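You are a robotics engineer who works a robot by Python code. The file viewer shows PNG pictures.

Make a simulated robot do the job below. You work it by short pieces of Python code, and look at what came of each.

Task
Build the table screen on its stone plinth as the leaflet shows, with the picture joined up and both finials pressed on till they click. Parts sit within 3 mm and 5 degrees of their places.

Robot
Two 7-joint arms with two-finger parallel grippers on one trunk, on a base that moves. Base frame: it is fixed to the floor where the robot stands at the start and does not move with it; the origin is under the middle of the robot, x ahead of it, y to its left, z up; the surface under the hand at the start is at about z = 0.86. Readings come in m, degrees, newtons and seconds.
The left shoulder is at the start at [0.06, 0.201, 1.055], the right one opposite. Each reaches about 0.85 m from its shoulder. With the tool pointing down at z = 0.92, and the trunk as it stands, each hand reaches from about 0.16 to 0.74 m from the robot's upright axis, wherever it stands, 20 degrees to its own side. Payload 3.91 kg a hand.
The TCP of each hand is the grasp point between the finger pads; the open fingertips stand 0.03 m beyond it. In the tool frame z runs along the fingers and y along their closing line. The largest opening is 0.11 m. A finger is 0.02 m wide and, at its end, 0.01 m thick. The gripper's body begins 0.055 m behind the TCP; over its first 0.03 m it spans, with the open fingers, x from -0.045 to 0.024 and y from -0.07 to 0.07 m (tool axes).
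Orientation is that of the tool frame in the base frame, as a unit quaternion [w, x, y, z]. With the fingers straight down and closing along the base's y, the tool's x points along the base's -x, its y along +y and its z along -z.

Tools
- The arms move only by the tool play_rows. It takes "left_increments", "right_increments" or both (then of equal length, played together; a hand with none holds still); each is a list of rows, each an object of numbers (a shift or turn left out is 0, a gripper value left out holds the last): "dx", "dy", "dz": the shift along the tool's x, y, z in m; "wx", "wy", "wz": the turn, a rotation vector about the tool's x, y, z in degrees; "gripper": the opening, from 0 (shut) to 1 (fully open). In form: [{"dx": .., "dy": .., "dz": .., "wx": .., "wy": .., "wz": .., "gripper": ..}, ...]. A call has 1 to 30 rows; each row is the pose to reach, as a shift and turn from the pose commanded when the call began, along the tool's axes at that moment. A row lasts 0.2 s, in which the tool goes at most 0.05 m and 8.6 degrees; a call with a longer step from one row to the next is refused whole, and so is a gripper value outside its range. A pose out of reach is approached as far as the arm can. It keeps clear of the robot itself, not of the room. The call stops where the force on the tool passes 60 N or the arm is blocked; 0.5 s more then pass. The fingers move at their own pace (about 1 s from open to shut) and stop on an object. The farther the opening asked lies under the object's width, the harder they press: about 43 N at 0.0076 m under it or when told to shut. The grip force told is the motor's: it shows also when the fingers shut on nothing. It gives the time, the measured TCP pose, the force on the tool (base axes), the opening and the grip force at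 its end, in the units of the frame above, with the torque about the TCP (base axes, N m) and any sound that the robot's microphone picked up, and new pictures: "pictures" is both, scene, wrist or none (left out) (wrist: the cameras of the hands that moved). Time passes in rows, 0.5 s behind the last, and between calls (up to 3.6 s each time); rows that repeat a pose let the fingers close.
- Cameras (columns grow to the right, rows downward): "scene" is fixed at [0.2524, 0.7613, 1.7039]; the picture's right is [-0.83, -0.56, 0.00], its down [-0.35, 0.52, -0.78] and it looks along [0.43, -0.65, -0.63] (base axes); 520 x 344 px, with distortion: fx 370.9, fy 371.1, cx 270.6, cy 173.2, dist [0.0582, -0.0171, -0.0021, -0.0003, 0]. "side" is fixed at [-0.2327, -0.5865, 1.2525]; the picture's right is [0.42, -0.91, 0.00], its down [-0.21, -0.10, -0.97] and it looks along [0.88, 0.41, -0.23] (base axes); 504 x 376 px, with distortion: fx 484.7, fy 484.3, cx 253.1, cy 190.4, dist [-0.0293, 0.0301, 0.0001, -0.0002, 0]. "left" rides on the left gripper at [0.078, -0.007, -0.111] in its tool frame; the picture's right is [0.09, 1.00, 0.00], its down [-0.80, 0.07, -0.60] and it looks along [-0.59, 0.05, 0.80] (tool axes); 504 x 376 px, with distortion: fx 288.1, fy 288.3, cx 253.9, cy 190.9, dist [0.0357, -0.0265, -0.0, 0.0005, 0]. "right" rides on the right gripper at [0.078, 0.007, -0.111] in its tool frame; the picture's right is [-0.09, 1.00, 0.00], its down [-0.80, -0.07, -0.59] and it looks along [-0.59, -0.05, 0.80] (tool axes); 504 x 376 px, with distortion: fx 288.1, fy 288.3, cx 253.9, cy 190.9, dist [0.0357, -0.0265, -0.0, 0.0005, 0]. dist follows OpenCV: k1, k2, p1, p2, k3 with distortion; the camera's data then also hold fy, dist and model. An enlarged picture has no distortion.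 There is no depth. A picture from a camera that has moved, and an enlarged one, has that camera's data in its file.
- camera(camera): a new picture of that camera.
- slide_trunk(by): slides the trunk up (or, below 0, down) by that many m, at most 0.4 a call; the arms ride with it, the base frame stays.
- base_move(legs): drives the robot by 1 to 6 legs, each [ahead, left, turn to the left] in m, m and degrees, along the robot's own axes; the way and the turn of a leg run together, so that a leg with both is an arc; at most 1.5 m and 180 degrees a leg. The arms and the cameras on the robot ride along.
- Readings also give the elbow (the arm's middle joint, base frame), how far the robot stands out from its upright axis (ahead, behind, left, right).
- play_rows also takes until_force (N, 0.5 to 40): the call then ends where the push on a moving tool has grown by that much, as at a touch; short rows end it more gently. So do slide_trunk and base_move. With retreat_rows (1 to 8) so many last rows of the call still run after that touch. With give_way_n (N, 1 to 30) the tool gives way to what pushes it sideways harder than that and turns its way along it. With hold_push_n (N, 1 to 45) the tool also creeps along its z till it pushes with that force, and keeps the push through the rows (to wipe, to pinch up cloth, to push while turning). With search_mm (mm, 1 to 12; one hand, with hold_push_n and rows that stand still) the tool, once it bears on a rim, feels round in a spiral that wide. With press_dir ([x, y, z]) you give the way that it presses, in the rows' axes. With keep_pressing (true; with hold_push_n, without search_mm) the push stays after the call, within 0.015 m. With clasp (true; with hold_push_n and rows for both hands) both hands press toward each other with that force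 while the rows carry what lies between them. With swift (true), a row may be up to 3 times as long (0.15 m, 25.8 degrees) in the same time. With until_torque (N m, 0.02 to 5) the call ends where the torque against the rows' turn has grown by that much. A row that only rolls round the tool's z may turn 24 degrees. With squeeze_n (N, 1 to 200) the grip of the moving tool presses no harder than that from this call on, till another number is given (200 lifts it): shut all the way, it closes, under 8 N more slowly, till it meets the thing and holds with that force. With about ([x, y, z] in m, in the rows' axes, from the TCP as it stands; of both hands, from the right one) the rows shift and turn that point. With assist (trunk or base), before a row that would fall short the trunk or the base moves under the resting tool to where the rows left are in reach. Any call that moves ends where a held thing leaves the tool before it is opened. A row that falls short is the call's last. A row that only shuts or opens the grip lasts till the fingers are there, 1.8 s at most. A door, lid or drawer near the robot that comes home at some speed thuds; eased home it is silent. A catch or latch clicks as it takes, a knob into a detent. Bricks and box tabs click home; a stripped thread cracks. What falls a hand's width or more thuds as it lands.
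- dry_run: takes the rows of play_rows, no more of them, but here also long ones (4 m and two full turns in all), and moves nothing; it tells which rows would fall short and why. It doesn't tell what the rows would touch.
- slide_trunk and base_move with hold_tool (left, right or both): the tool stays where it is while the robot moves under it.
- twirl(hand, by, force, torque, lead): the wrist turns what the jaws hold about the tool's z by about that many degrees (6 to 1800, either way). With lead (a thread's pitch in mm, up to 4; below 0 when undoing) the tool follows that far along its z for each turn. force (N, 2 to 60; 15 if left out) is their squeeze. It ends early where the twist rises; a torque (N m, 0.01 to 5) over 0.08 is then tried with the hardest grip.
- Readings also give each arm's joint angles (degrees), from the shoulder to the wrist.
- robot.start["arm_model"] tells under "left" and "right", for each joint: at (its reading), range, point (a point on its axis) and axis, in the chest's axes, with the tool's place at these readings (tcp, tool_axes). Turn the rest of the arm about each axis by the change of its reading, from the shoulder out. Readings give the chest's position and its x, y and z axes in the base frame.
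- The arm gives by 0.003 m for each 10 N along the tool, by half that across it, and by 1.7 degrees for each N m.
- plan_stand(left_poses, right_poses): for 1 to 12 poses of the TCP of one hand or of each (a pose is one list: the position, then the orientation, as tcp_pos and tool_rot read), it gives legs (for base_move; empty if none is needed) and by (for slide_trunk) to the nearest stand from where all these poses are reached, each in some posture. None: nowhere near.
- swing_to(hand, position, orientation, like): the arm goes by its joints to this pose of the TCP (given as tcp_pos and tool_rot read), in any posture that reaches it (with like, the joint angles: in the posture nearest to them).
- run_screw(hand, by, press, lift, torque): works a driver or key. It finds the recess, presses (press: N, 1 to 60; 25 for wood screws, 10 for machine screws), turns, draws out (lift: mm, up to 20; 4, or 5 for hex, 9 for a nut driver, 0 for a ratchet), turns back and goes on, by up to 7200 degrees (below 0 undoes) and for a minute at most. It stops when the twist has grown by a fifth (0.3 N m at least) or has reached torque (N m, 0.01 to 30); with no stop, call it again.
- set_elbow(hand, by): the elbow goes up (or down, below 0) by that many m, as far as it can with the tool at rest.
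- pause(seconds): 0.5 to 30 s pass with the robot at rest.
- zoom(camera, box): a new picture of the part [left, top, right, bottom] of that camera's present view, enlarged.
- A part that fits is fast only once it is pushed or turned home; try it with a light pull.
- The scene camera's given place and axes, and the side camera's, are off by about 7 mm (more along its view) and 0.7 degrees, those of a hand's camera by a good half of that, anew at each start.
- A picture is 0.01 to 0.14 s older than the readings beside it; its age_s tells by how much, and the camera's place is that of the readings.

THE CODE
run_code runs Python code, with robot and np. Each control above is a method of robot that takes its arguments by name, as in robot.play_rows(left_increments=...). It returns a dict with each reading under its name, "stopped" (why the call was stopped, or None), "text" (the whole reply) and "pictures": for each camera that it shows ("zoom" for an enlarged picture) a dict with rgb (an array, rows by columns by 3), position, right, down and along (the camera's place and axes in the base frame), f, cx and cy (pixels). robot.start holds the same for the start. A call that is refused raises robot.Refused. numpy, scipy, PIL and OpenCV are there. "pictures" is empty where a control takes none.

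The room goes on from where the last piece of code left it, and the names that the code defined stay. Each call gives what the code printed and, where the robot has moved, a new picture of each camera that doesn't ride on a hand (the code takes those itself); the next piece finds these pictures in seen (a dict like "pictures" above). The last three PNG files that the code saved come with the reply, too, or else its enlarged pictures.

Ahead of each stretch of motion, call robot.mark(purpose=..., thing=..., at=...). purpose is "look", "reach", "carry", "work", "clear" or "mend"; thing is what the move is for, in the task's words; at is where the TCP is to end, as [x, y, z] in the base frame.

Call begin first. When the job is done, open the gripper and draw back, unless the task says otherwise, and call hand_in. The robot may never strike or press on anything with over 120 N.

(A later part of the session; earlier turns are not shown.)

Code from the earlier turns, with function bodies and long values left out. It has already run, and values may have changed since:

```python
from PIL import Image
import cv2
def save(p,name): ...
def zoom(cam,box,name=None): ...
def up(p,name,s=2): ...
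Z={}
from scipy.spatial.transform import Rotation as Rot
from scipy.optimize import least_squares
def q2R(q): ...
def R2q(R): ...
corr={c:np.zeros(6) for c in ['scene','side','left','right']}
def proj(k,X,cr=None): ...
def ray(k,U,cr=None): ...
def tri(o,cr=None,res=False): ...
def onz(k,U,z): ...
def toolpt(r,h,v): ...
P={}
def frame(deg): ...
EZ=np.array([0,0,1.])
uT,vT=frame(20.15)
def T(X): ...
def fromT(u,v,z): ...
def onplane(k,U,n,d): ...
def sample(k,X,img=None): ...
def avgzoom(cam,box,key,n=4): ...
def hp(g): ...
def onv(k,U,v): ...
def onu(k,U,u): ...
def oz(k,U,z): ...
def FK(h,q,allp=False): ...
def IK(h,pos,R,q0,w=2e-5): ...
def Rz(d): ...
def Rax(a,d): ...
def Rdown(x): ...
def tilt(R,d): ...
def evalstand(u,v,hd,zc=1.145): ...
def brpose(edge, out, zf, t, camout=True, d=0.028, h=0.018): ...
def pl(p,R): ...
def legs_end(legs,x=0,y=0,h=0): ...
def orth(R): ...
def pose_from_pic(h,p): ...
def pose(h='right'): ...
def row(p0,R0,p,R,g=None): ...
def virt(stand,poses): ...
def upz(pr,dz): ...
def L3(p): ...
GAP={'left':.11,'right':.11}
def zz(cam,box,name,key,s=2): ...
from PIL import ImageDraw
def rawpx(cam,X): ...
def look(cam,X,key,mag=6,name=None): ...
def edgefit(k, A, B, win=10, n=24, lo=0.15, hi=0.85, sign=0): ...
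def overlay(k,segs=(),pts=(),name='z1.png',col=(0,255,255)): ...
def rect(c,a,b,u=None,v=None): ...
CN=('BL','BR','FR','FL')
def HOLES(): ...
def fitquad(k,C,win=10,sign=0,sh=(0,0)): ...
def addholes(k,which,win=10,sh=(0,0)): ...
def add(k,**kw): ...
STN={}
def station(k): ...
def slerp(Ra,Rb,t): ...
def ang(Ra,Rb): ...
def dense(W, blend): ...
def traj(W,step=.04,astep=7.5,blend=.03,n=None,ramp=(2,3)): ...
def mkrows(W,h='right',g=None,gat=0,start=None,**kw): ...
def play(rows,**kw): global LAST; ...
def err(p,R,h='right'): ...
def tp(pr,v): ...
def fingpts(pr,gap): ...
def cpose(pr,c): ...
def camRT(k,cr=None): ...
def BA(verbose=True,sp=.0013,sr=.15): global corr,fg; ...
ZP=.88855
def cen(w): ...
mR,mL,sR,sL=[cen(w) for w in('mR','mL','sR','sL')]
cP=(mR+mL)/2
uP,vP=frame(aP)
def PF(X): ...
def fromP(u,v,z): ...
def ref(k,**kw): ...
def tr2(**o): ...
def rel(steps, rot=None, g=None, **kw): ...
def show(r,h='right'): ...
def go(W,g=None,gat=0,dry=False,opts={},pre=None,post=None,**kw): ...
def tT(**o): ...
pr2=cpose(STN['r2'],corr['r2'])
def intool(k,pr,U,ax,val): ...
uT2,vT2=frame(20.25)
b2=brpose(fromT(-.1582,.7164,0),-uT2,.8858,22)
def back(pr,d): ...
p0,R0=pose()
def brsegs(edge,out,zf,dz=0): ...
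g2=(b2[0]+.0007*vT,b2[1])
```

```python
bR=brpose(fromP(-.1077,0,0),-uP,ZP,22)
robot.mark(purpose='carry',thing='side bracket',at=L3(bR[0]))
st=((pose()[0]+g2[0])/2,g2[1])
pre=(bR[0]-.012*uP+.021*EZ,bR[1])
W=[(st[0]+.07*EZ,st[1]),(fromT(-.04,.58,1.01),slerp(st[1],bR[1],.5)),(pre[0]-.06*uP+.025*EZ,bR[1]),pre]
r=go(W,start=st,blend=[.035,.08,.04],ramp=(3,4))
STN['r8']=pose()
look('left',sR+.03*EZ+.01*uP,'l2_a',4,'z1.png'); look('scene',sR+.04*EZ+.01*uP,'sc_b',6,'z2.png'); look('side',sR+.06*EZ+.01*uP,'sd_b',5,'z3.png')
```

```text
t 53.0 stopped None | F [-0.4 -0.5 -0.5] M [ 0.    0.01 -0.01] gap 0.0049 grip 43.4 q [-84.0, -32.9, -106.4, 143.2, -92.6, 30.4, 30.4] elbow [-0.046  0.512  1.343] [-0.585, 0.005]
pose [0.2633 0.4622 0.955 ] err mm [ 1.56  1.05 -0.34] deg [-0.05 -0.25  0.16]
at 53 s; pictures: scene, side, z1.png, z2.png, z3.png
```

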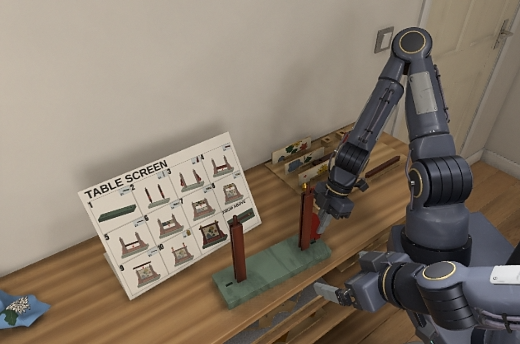

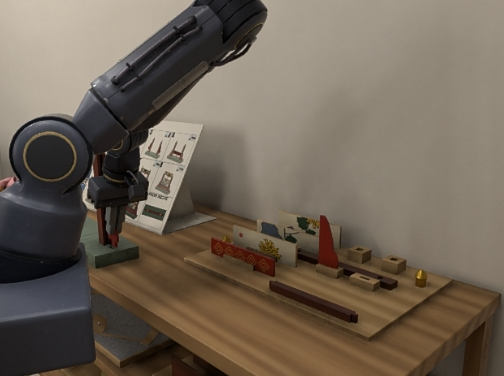

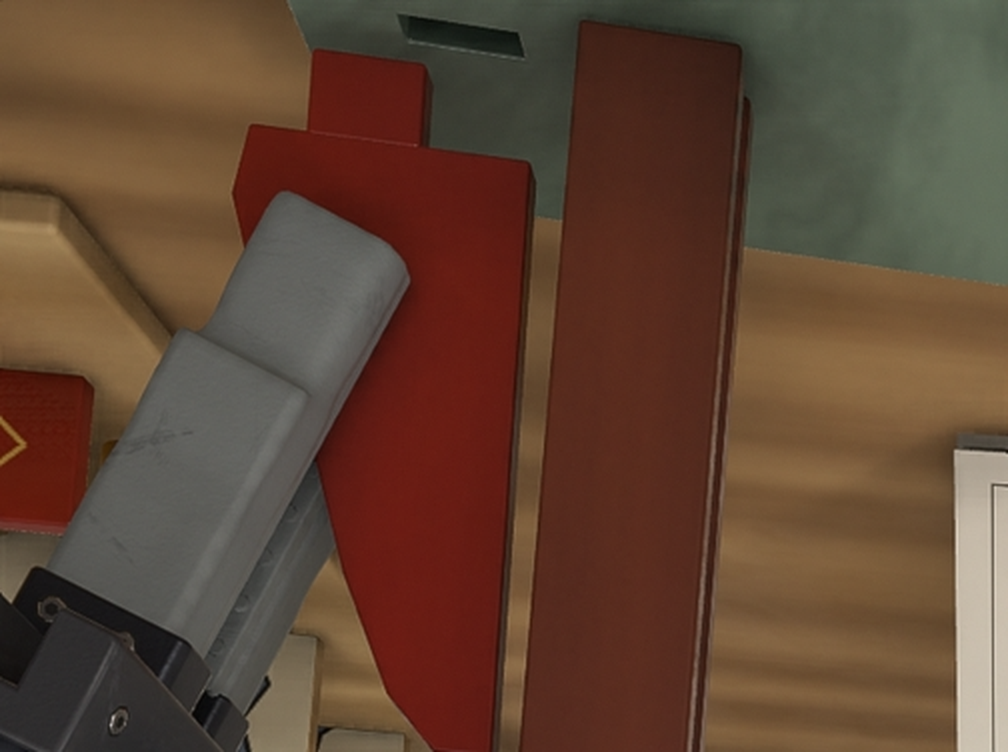

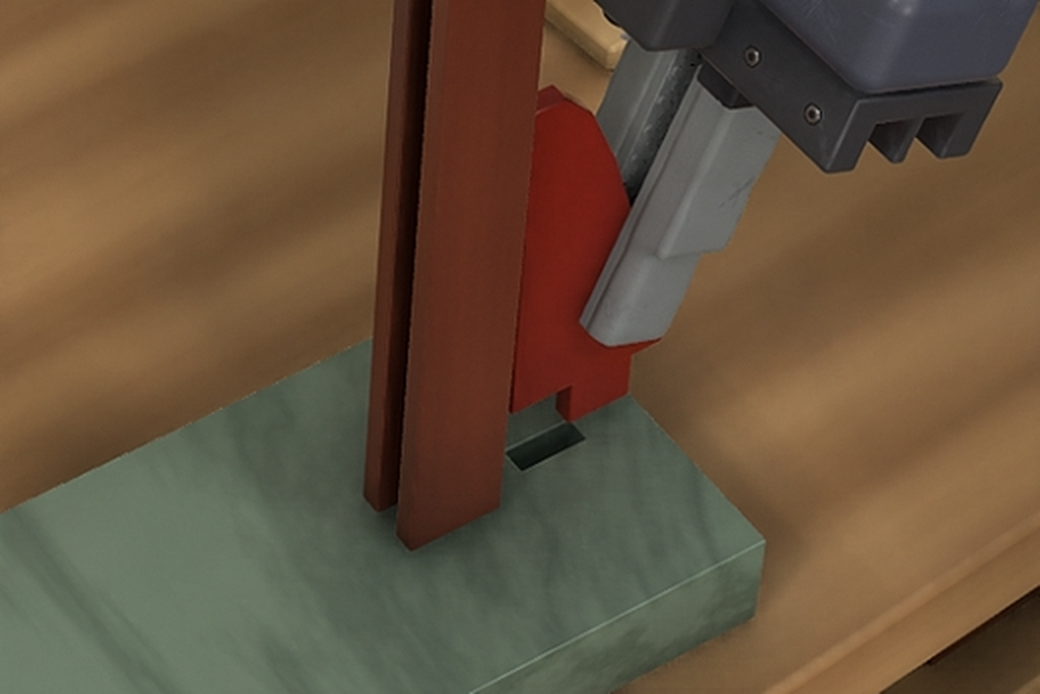

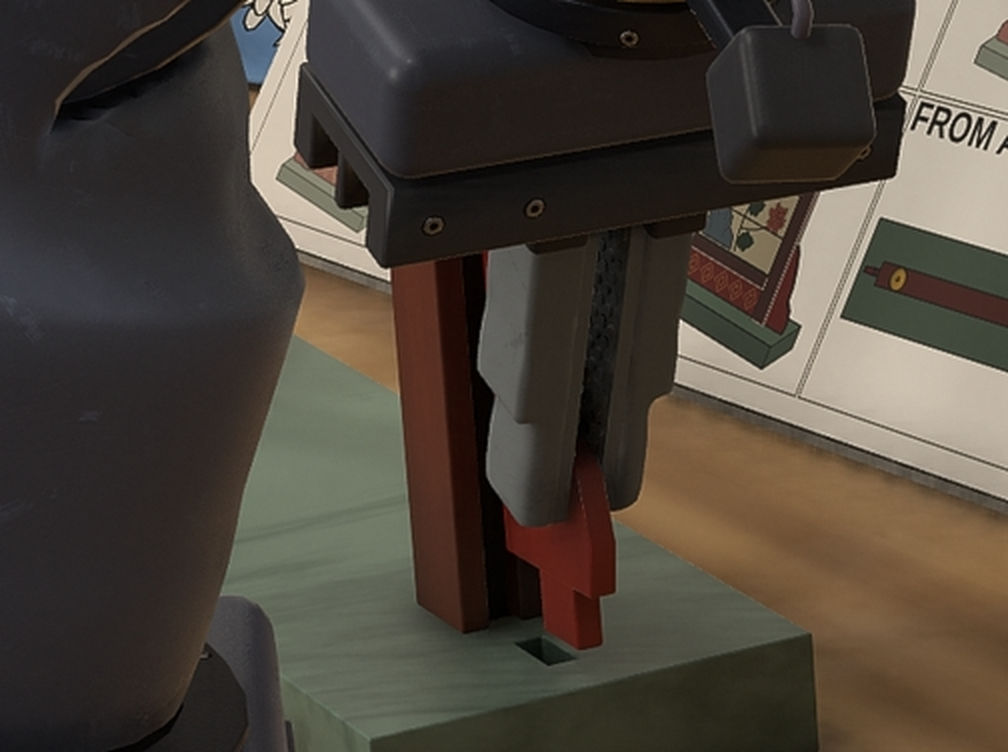

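```python
ref('l2_a',sR_FR=(397,14),sR_FL=(519,33),sR_BL=(526,60),sR_BR=(407,42))
ref('sc_b',sR_FL=(521,470),sR_FR=(586,438),sR_BL=(505,452),sR_BR=(569,421))
ref('sd_b',sR_FL=(514,643),sR_FR=(548,666),sR_BR=(578,659))
a=tr2(l2_a=(425,65),sc_b=(570,423),sd_b=(542,626));b=tr2(l2_a=(313,48),sc_b=(629,393),sd_b=(578,651))
tr2(l2_a=(530,162),sc_b=(511,414),sd_b=(507,548));tr2(l2_a=(249,124),sd_b=(591,599))
print('post foot');tr2(l2_a=(581,20),sc_b=(499,508),sd_b=(464,633));tr2(l2_a=(741,44),sc_b=(412,552),sd_b=(417,600))
print('right cam');look('right',sR+.01*EZ+.01*uP,'r8_a',4)
overlay('r8_a',pts=proj('r8_a',np.array([P['sR_'+k] for k in CN]+rect(mR,.025,.02)+rect(mR,.025,.007))),name='z3.png')
look('left',cP+.18*EZ,'l2_t',2.3,'z1.png'); look('scene',cP+.2*EZ,'sc_t',4,'z2.png')
```

```text
l2_a shift [-0.5  5.7] spread [0.4 0.2]
sc_b shift [ 0.7 -0.3] spread [0.5 0.7]
sd_b shift [ 0.9 -0.1] spread [0.6 0.1]
   [-137.59   -2.43    7.47] [0.23, 0.03, 0.21]
   [-155.28   -2.      6.97] [0.13, 0.16, 0.1]
   [-120.08   -1.74   20.46] [0.2, 0.11, 0.14]
   [-163.87   -1.97   20.99] [0.04, 0.04]
post foot
   [-112.19   -9.82    0.51] [0.1, 0.23, 0.2]
   [-86.96 -10.24   1.  ] [0.34, 0.2, 0.53]
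right cam
at 53 s; pictures: z3.png, z1.png, z2.png
```

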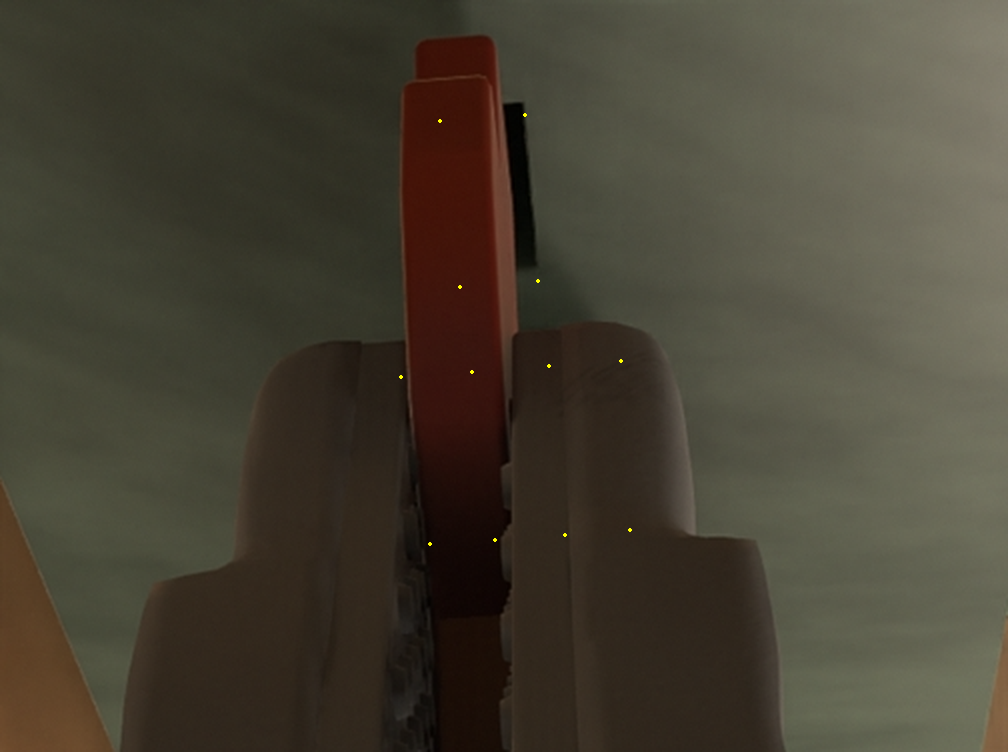

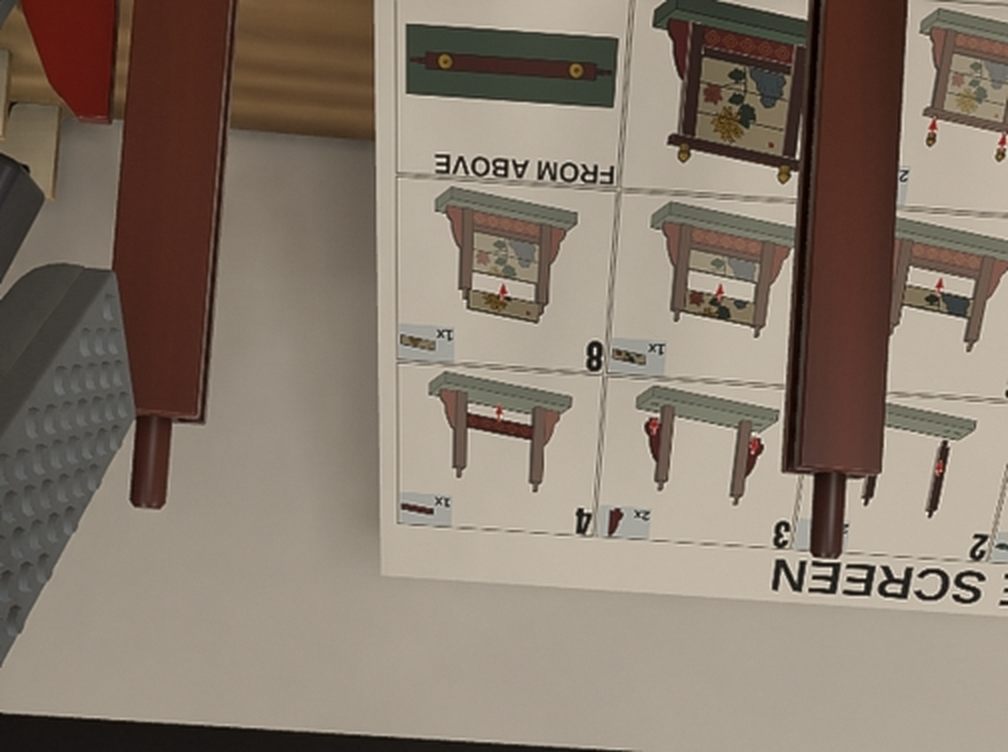

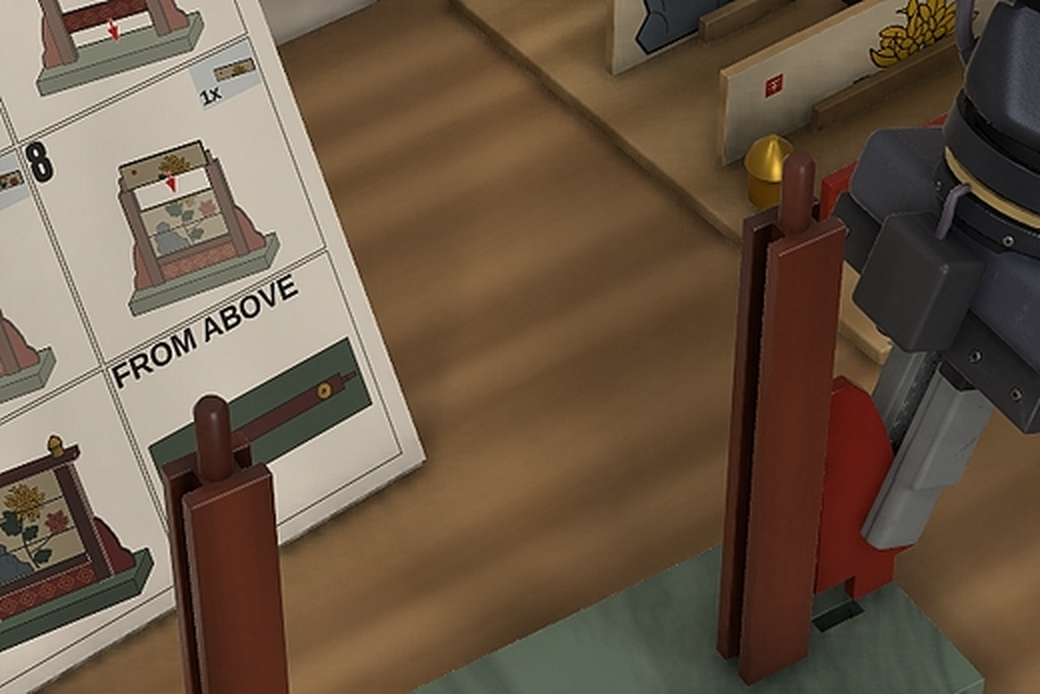

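```python
def patch(k,X,a,b,half,n=80):
    s=np.linspace(-half,half,n); G=X+s[None,:,None]*a+s[:,None,None]*b
    im=Z[k]['rgb'].astype(np.float32); return sample(k,G,im)
def match(k0,k1,X,half):
    R,t=camRT(k0); a,b=R[:,0],R[:,1]; n=100
    A=cv2.GaussianBlur(patch(k0,X,a,b,half,n),(0,0),1.2); B=cv2.GaussianBlur(patch(k1,X,a,b,half,n),(0,0),1.2); m=18
    c=cv2.matchTemplate(B,A[m:-m,m:-m],cv2.TM_CCOEFF_NORMED); j,i=np.unravel_index(c[1:-1,1:-1].argmax(),(c.shape[0]-2,c.shape[1]-2)); j+=1;i+=1
    sx=i-m+.5*(c[j,i-1]-c[j,i+1])/(c[j,i-1]-2*c[j,i]+c[j,i+1]); sy=j-m+.5*(c[j-1,i]-c[j+1,i])/(c[j-1,i]-2*c[j,i]+c[j+1,i])
    return proj(k1,X+(sx*a+sy*b)*2*half/(n-1)),c[j,i]
nl=(vT*np.cos(np.radians(25))-EZ*np.sin(np.radians(25))); dl=nl@fromT(.55,.622,.862)
LREF=[('l2_R',P['pl_tBR'],.008,5),('l2_L',P['pl_tBL'],.01,5),('l2_tray',P['p3_seal'],.012,3)]+[('l2_all',onplane('l2_all',U,nl,dl),.04,1) for U in [(475,180),(570,250),(560,335),(785,185)]]
STN['lc']=STN['l2']; corr['lc']=corr['l2'].copy()
def refix():
    corr['lc']=corr['l2'].copy(); ob=[]
    zz('left',[0,0,504,376],None,'lc_all')
    for i,(k0,X,half,mag) in enumerate(LREF):
        k1='lc_all'
        if mag>1: k1='lc_r%d'%i; look('left',X,k1,mag)
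        U,c=match(k0,k1,X,half)
        if c>.9: ob.append((k1,X,U))
    c0=corr['l2'].copy()
    def f(x):
        cr=dict(corr,lc=c0+x)
        return np.concatenate([(proj(k,X,cr)-U)/2/Z[k]['f']/.0004 for k,X,U in ob]+[x[:3]/.001,x[3:]/np.radians(.1)])
    s=least_squares(f,np.zeros(6),loss='soft_l1',x_scale=.001); corr['lc']=c0+s.x
    print('left cam',len(ob),'refs',(s.x[:3]*1000).round(2),np.degrees(s.x[3:]).round(3),'res',np.abs(s.fun[:-6]).max().round(1))
refix()
look('left',mR+.21*EZ,'lc_tR',6);look('left',mL+.21*EZ,'lc_tL',6);look('scene',mR+.21*EZ,'sc_tR',6);look('scene',mL+.21*EZ,'sc_tL',6)
def Hsegs(c):
    o=[(12.6,10),(-12.6,10),(-12.6,3.5),(-5.8,3.5),(-5.8,-3.5),(-12.6,-3.5),(-12.6,-10),(12.6,-10),(12.6,-3.5),(5.8,-3.5),(5.8,3.5),(12.6,3.5),(12.6,10)]
    p=[c+a/1000*uP+b/1000*vP for a,b in o]; return list(zip(p[:-1],p[1:]))
def crops(items,name,w=260,h=260,s=2):
    # items: (key, X, segs); crop round X, enlarged s times more; prints the offsets
    ims=[]
    for n,(k,X,segs) in enumerate(items):
        c=np.round(proj(k,X)).astype(int); x0,y0=c[0]-w//2,c[1]-h//2
        im=Image.fromarray(Z[k]['rgb']); im=im.resize((im.width*2*s,im.height*2*s),Image.LANCZOS).crop((x0*s,y0*s,(x0+w)*s,(y0+h)*s))
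        im=Image.fromarray((255*(np.array(im)/255.)**.65).astype(np.uint8)); dr=ImageDraw.Draw(im)
        for a,b in segs:
            U=(proj(k,np.array([a,b]))+.5-[x0,y0])*s-.5; dr.line([tuple(U[0]),tuple(U[1])],fill=(0,255,255),width=1)
        ims.append(np.array(im)); CR[(name,n)]=(k,x0,y0,n*w*s,s)
    Image.fromarray(np.hstack(ims)).save(name+'.png')
CR={}
def cu(name,U):
    for n in range(5,-1,-1):
        if (name,n) in CR and U[0]>=CR[(name,n)][3]:
            k,x0,y0,ox,s=CR[(name,n)]; return k,((U[0]-ox+.5)/s-.5+x0,(U[1]+.5)/s-.5+y0)
def trc(name,*Us): return tr2(**dict(cu(name,U) for U in Us))
HT=.2035
crops([('lc_tR',mR+.21*EZ,Hsegs(mR+HT*EZ)),('sc_tR',mR+.21*EZ,Hsegs(mR+HT*EZ))],'z1',h=340)
crops([('lc_tL',mL+.21*EZ,Hsegs(mL+HT*EZ)),('sc_tL',mL+.21*EZ,Hsegs(mL+HT*EZ))],'z2',h=340)
X=fromP(-.124,0,.118);look('left',X,'lc_a',6);look('scene',X,'sc_c',6);crops([('lc_a',X,[]),('sc_c',X,[])],'z3')
```

```text
left cam 5 refs [0.53 0.31 0.25] [ 0.003 -0.006 -0.031] res 43.5
at 53 s; pictures: z1.png, z2.png, z3.png
```

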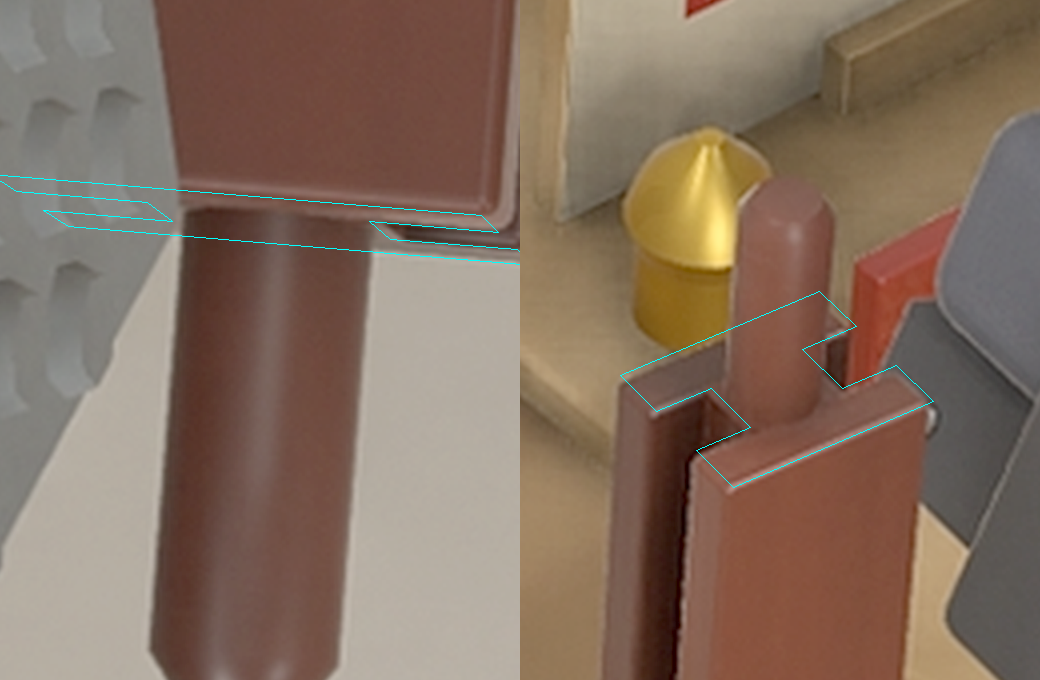

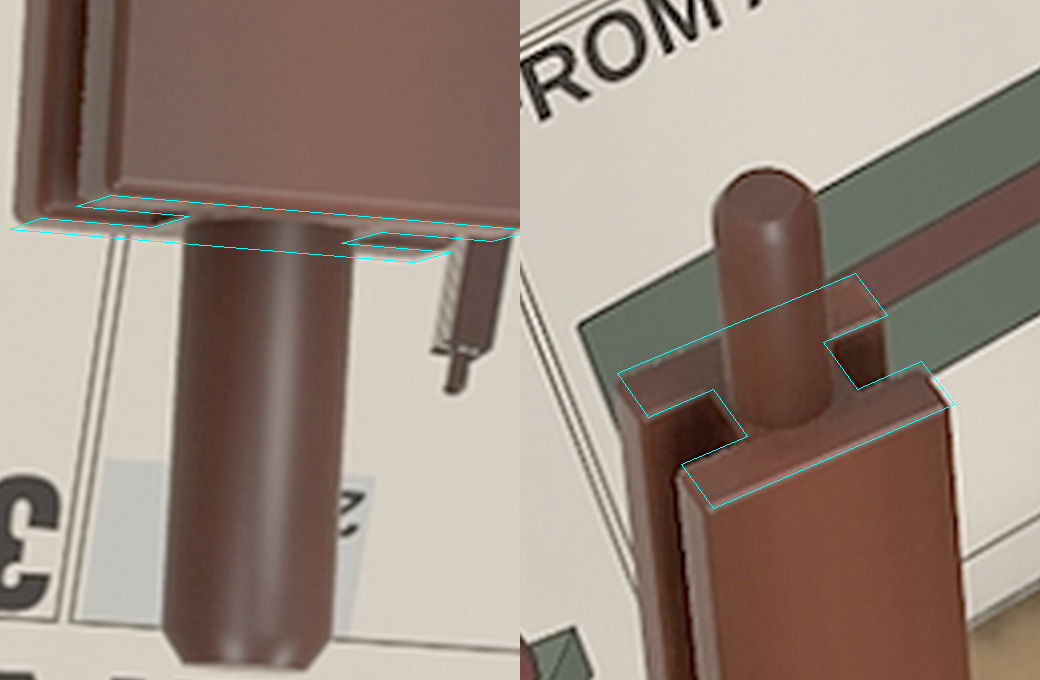

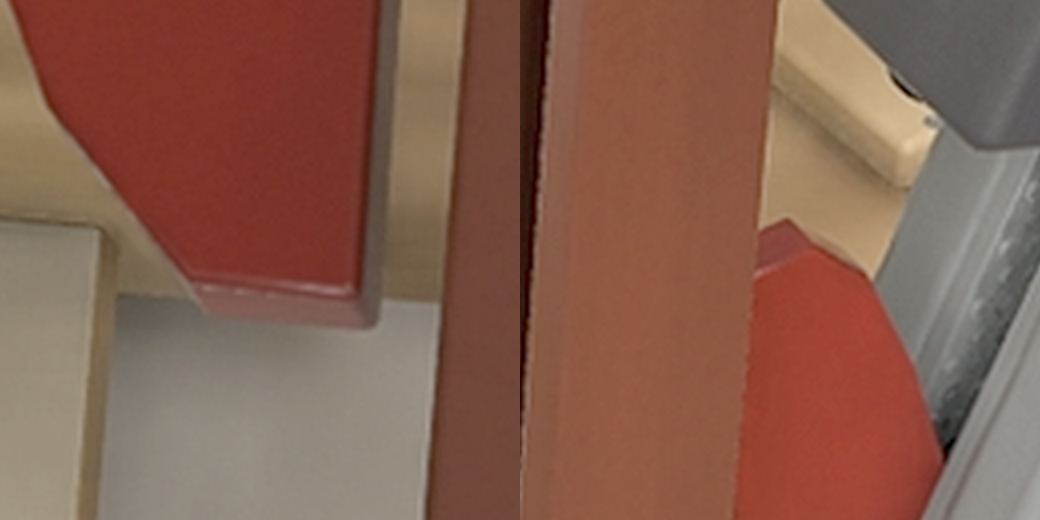

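```python
trc('z3',(190,281),(810,244)); trc('z3',(208,316),(788,218))
print(PF(onplane(*cu('z3',(360,296)),vP,vP@cP-.002))*1000)
trc('z1',(488,210),(733,488)); trc('z2',(113,188),(713,508))
for k in CN: print(PF(P['sR_'+k])*1000,PF(P['sL_'+k])*1000)
```

```text
[-127.14   -1.01  119.81] [0.13, 0.13]
   [-127.14    3.16  120.23] [0.09, 0.09]
[-118.1787   -2.      119.9753]
   [-87.16  -9.95 203.26] [0.2, 0.2]
   [100.27   4.48 195.59] [9.63, 9.63]
[-123.3319    3.4839    0.0115] [142.3757   3.3993   0.0269]
[-142.3432    3.2763    0.12  ] [123.434    3.4421  -0.0148]
[-142.2811   -3.4624    0.1148] [123.3766  -3.4131  -0.0008]
[-123.3544   -3.2478   -0.0117] [142.3593  -3.3782   0.0157]
at 53 s; pictures: none, as the robot has not moved
```

```python
def rel(steps,rot=None,pivot=None,nrot=1,**kw):
    p0,R0=pose(); rows=[]; pv=p0 if pivot is None else pivot
    for i,s in enumerate(steps):
        D=np.eye(3) if rot is None else Rot.from_rotvec(min(1,(i+1)/nrot)*np.radians(rot[0]*uP+rot[1]*vP+rot[2]*EZ)).as_matrix()
        rows.append(row(p0,R0,pv+D@(p0-pv)+(s[0]*uP+s[1]*vP+s[2]*EZ)/1000,D@R0,(s[3]/.11 if len(s)>3 else None)))
    r=play(rows,**kw); p1,R1=pose(); print('moved',((PF(p1)-PF(p0))*1000).round(1),'at',(PF(p1)*1000).round(1)); return r
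dv=-.95
r=rel([(3,dv,0),(6,dv,-.5),(9,dv,-1.2),(12,dv,-2),(13.5,dv,-3),(13.5,dv,-4.5),(13.5,dv,-6),(13.5,dv,-8),(13.5,dv,-11),(13.5,dv,-15),(13.5,dv,-19),(13.5,dv,-22),(13.5,dv,-24),(13.5,dv,-26)],rot=(0,.9,0),pivot=fromP(-.146,0,.007),nrot=2,until_force=6)
refix();look('left',sR+.03*EZ+.01*uP,'lc_a',4,'z1.png'); look('side',sR+.03*EZ+.01*uP,'sd_b',6,'z2.png')
```

```text
t 54.6 stopped stopped in row 5 (right hand): the force on the tool changed by as much as was asked; the commanded pose now lies on the row's line, as far along as the tool got | F [ 0.5  0.3 -0.1] M [-0.02  0.01 -0.05] gap 0.0049 grip 42.5 q [-86.2, -34.4, -107.3, 142.6, -95.0, 31.3, 33.4] elbow [-0.042  0.518  1.336] [-0.585, 0.005]
moved [ 8.6 -0.7 -1.3] at [-148.6    0.2   65.2]
left cam 5 refs [0.54 0.3  0.19] [-0.002 -0.007 -0.032] res 42.5
at 55 s; pictures: scene, side, z1.png, z2.png
```

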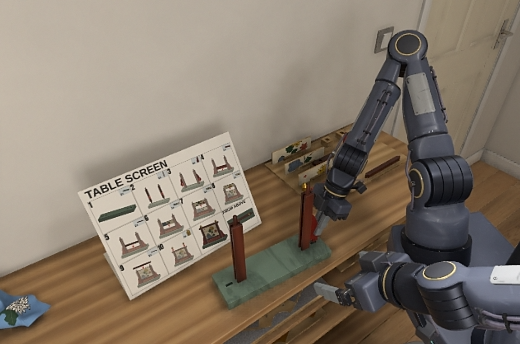

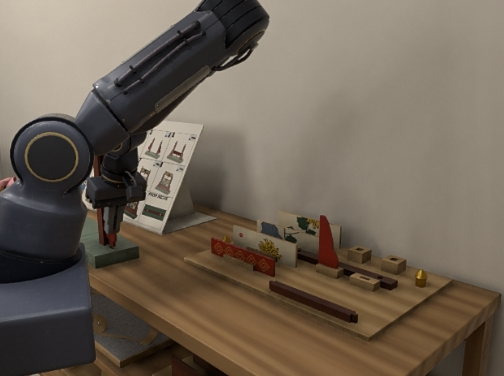

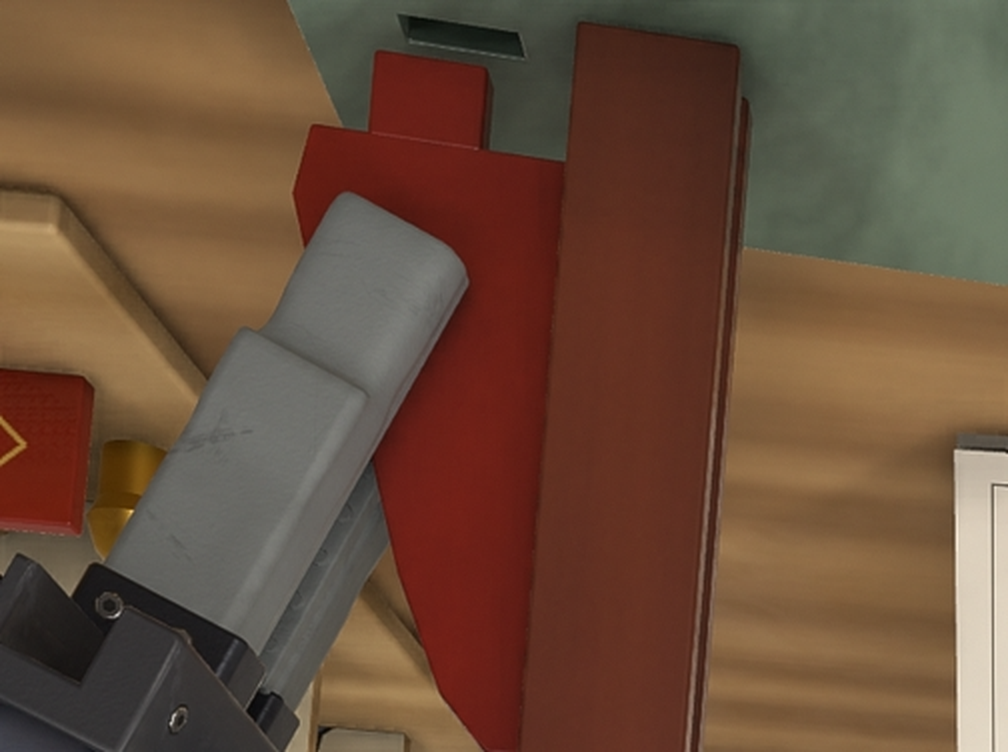

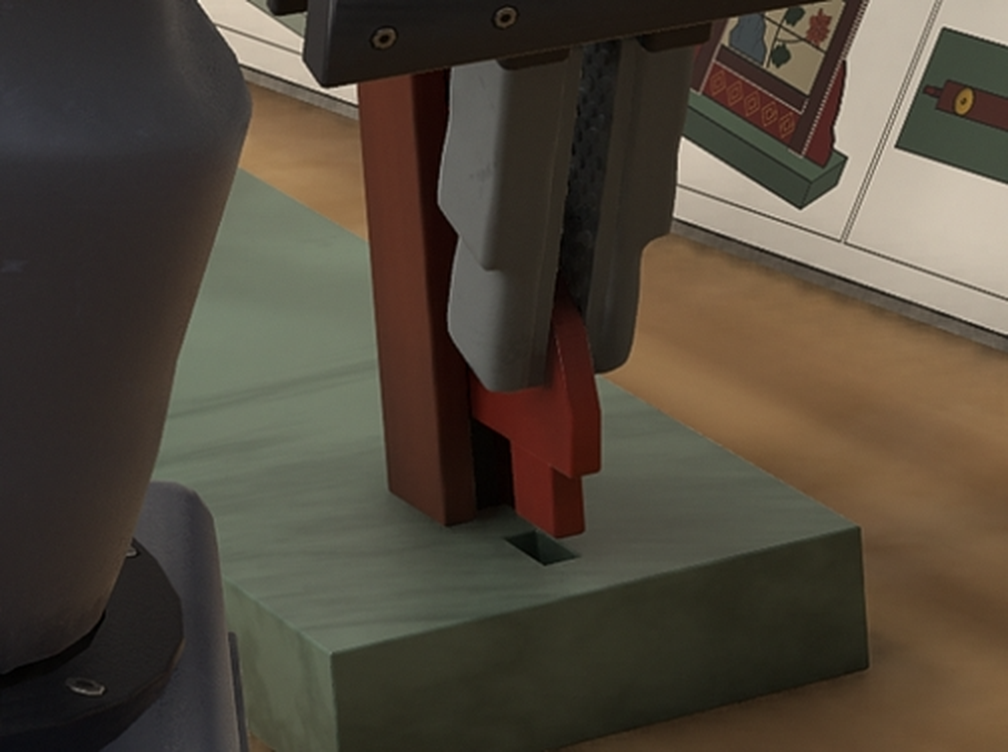

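```python
ref('lc_a',sR_FR=(397,14),sR_FL=(519,33),sR_BL=(526,60),sR_BR=(407,42))
ref('sd_b',sR_FL=(503,538),sR_FR=(545,566),sR_BR=(581,557))
tr2(lc_a=(487,67),sd_b=(513,510));tr2(lc_a=(375,50),sd_b=(556,539));tr2(lc_a=(311,124),sd_b=(571,477))
tr2(lc_a=(579,22),sd_b=(445,526));tr2(lc_a=(739,45),sd_b=(388,488))
look('left',mR+.21*EZ,'lc_tR',6);look('scene',mR+.21*EZ,'sc_tR',6)
crops([('lc_tR',mR+.21*EZ,Hsegs(mR+HT*EZ)),('sc_tR',mR+.21*EZ,Hsegs(mR+HT*EZ))],'z1',h=340)
X=fromP(-.117,0,.118);look('left',X,'lc_b',6);look('scene',X,'sc_c',6);crops([('lc_b',X,[]),('sc_c',X,[])],'z3')
look('left',X,'lc_c',3,'z2.png')
```

```text
lc_a shift [1.3 2.8] spread [0.4 0.3]
sd_b shift [1.6 0.4] spread [0.1 0.3]
   [-127.85   -2.85    6.37] [0.15, 0.15]
   [-145.52   -2.41    5.91] [0.05, 0.05]
   [-154.26   -2.5    19.91] [0.06, 0.06]
   [-112.61   -9.6     0.75] [0.01, 0.01]
   [-87.27 -10.04   0.96] [0.26, 0.26]
at 55 s; pictures: z1.png, z3.png, z2.png
```

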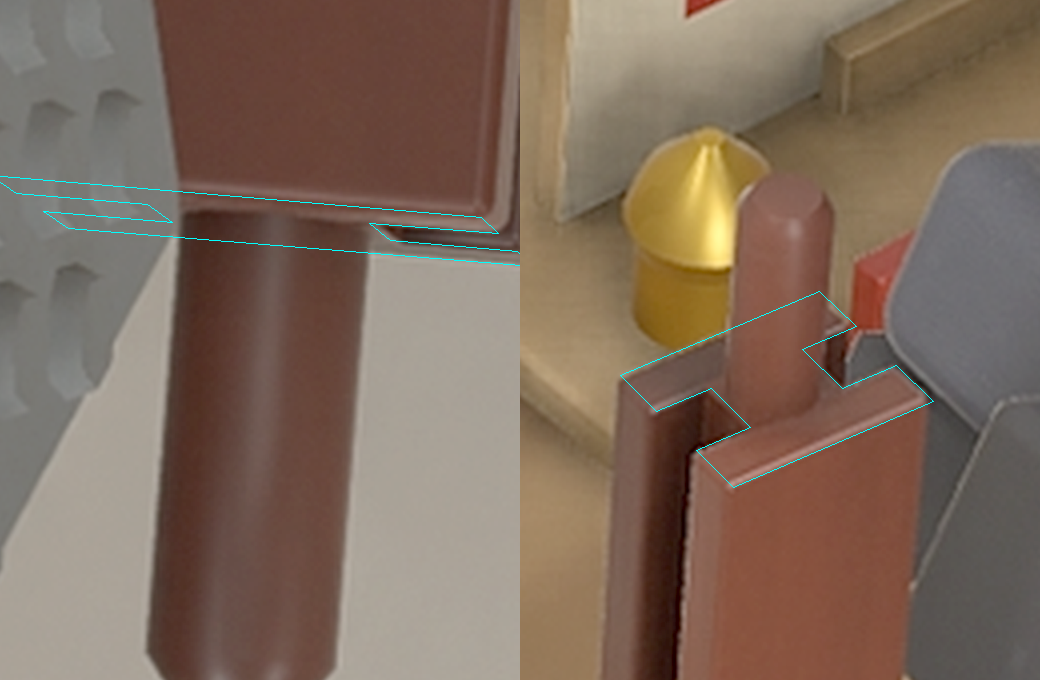

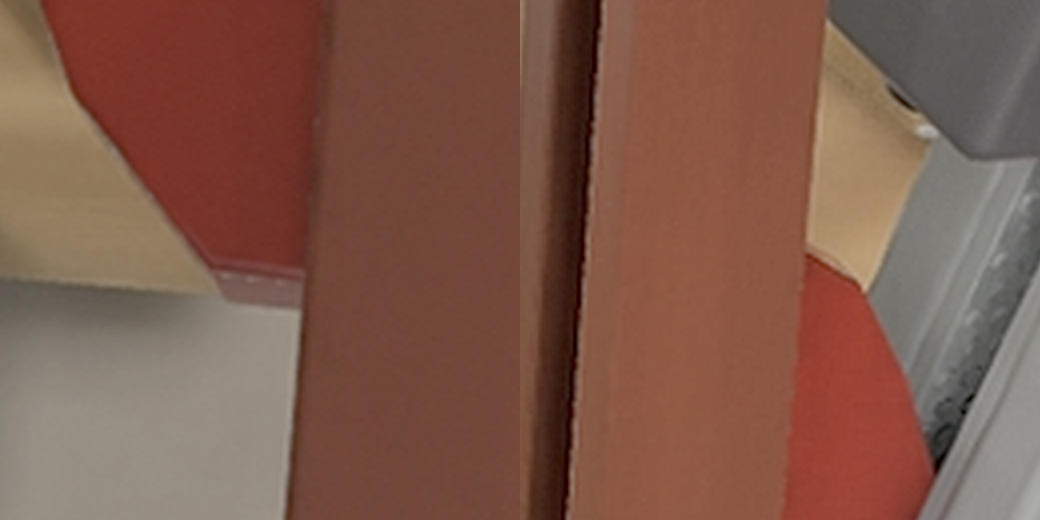

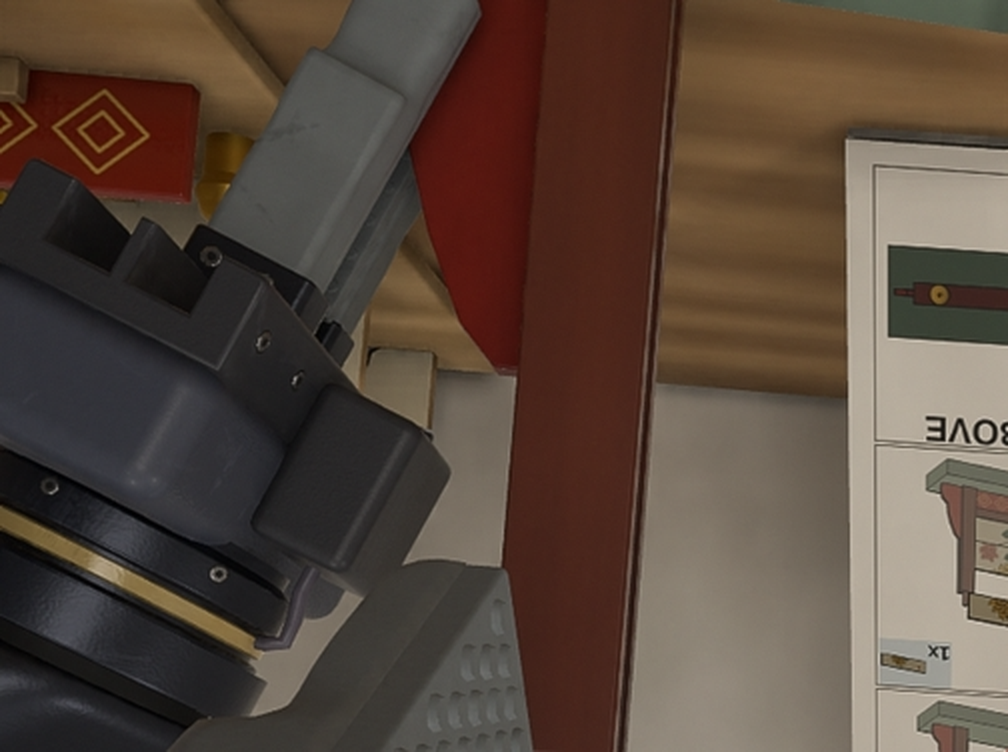

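```python
dv=-.25
r=rel([(2,dv,-.5),(3.8,dv,-1.5)]+[(3.8,dv,-z) for z in (3,4.5,6,8,11,15,18,20.5,22.5,24.5)],until_force=7)
look('left',sR+.03*EZ+.01*uP,'lc_a',4,'z1.png'); look('side',sR+.03*EZ+.01*uP,'sd_b',6,'z2.png')
```

```text
t 56.6 stopped stopped in row 8 (right hand): the force on the tool changed by as much as was asked; the commanded pose now lies on the row's line, as far along as the tool got | F [ 0.9 -1.   0. ] M [-0.01 -0.01  0.  ] gap 0.0049 grip 43.0 q [-88.6, -36.6, -109.1, 142.1, -98.0, 32.8, 35.8] elbow [-0.038  0.529  1.326] [-0.585, 0.005]
moved [ 4.6 -0.4 -5.3] at [-144.    -0.1   59.9]
at 57 s; pictures: scene, side, z1.png, z2.png
```

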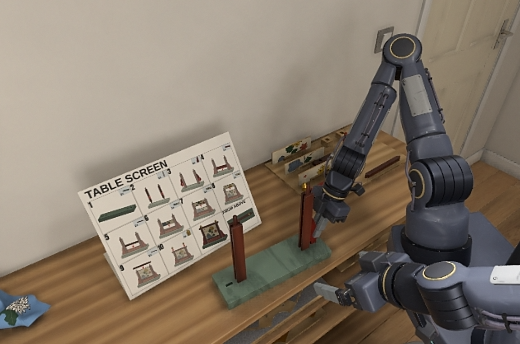

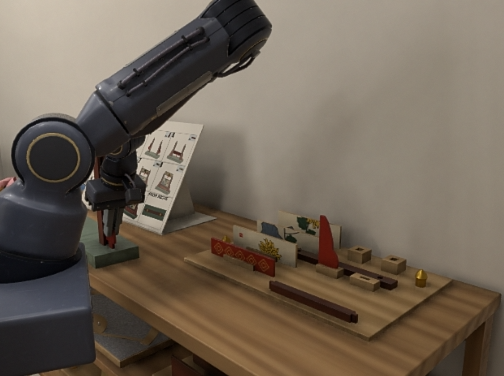

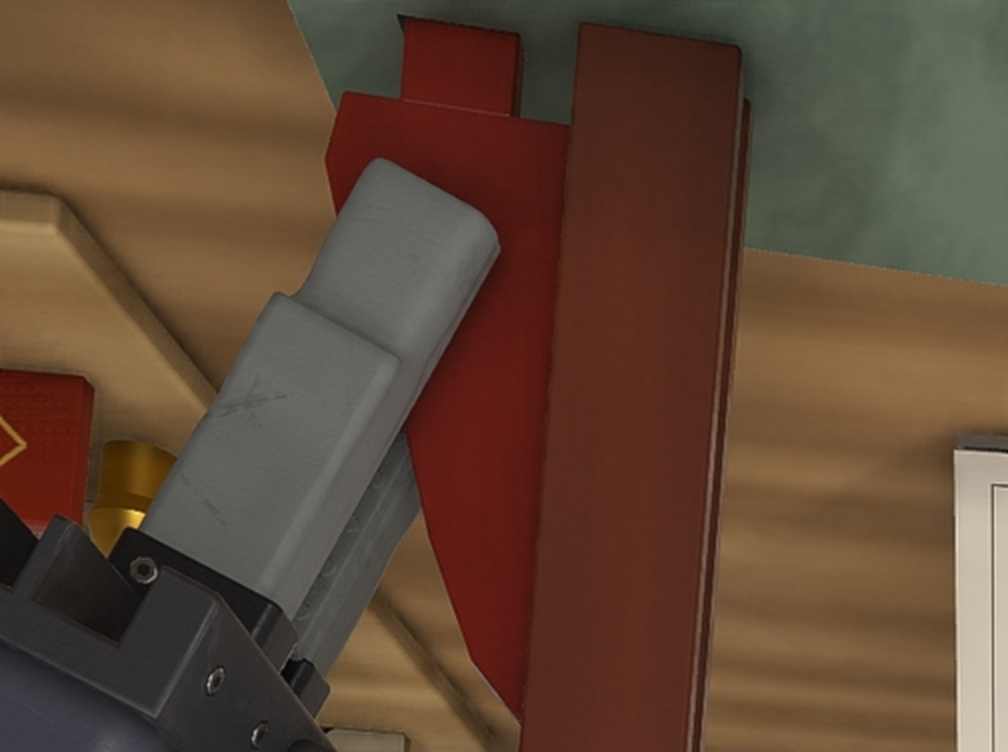

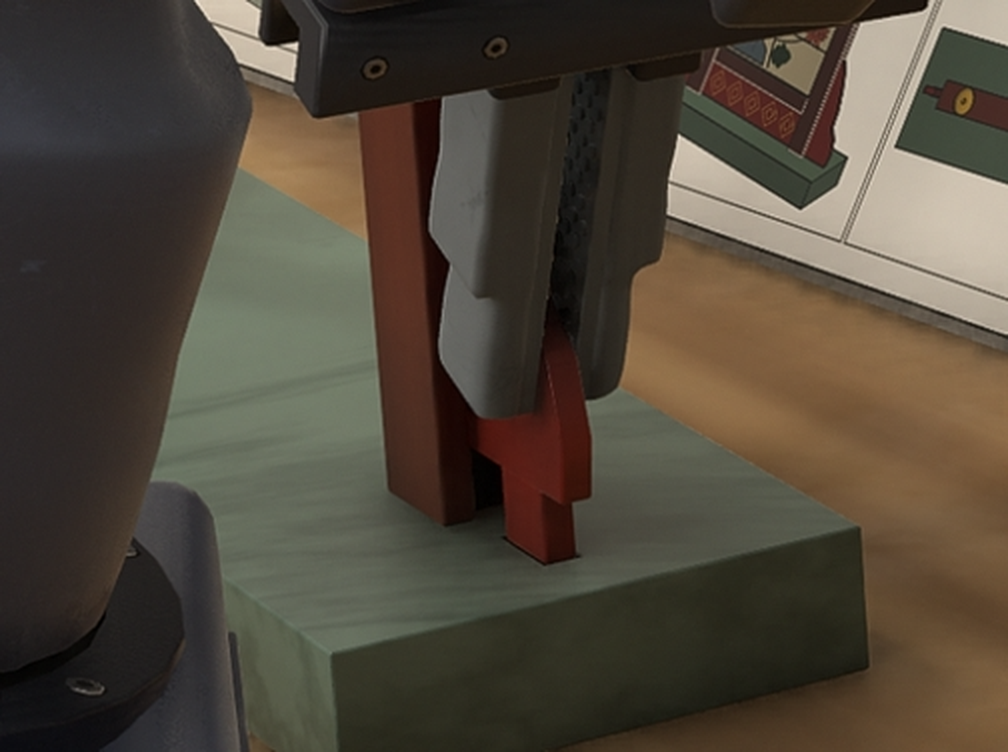

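```python
r=rel([(-.6,0,0),(-.6,0,-.5)]+[(-.6,0,-z) for z in (1.5,3,6,9,12,14.5,16.5,18.5,20)],until_force=7)
look('left',sR+.03*EZ+.01*uP,'lc_a',4,'z1.png')
```

```text
t 59.0 stopped stopped in row 9 (right hand): the force on the tool changed by as much as was asked; the commanded pose now lies on the row's line, as far along as the tool got | F [-0.1 -0.7 -0.1] M [ 0.05 -0.01  0.01] gap 0.0049 grip 43.1 q [-89.6, -40.4, -111.8, 142.2, -104.5, 34.4, 39.2] elbow [-0.038  0.544  1.308] [-0.585, 0.005]
moved [  0.5  -0.3 -13.9] at [-143.5   -0.4   46. ]
at 59 s; pictures: scene, side, z1.png
```

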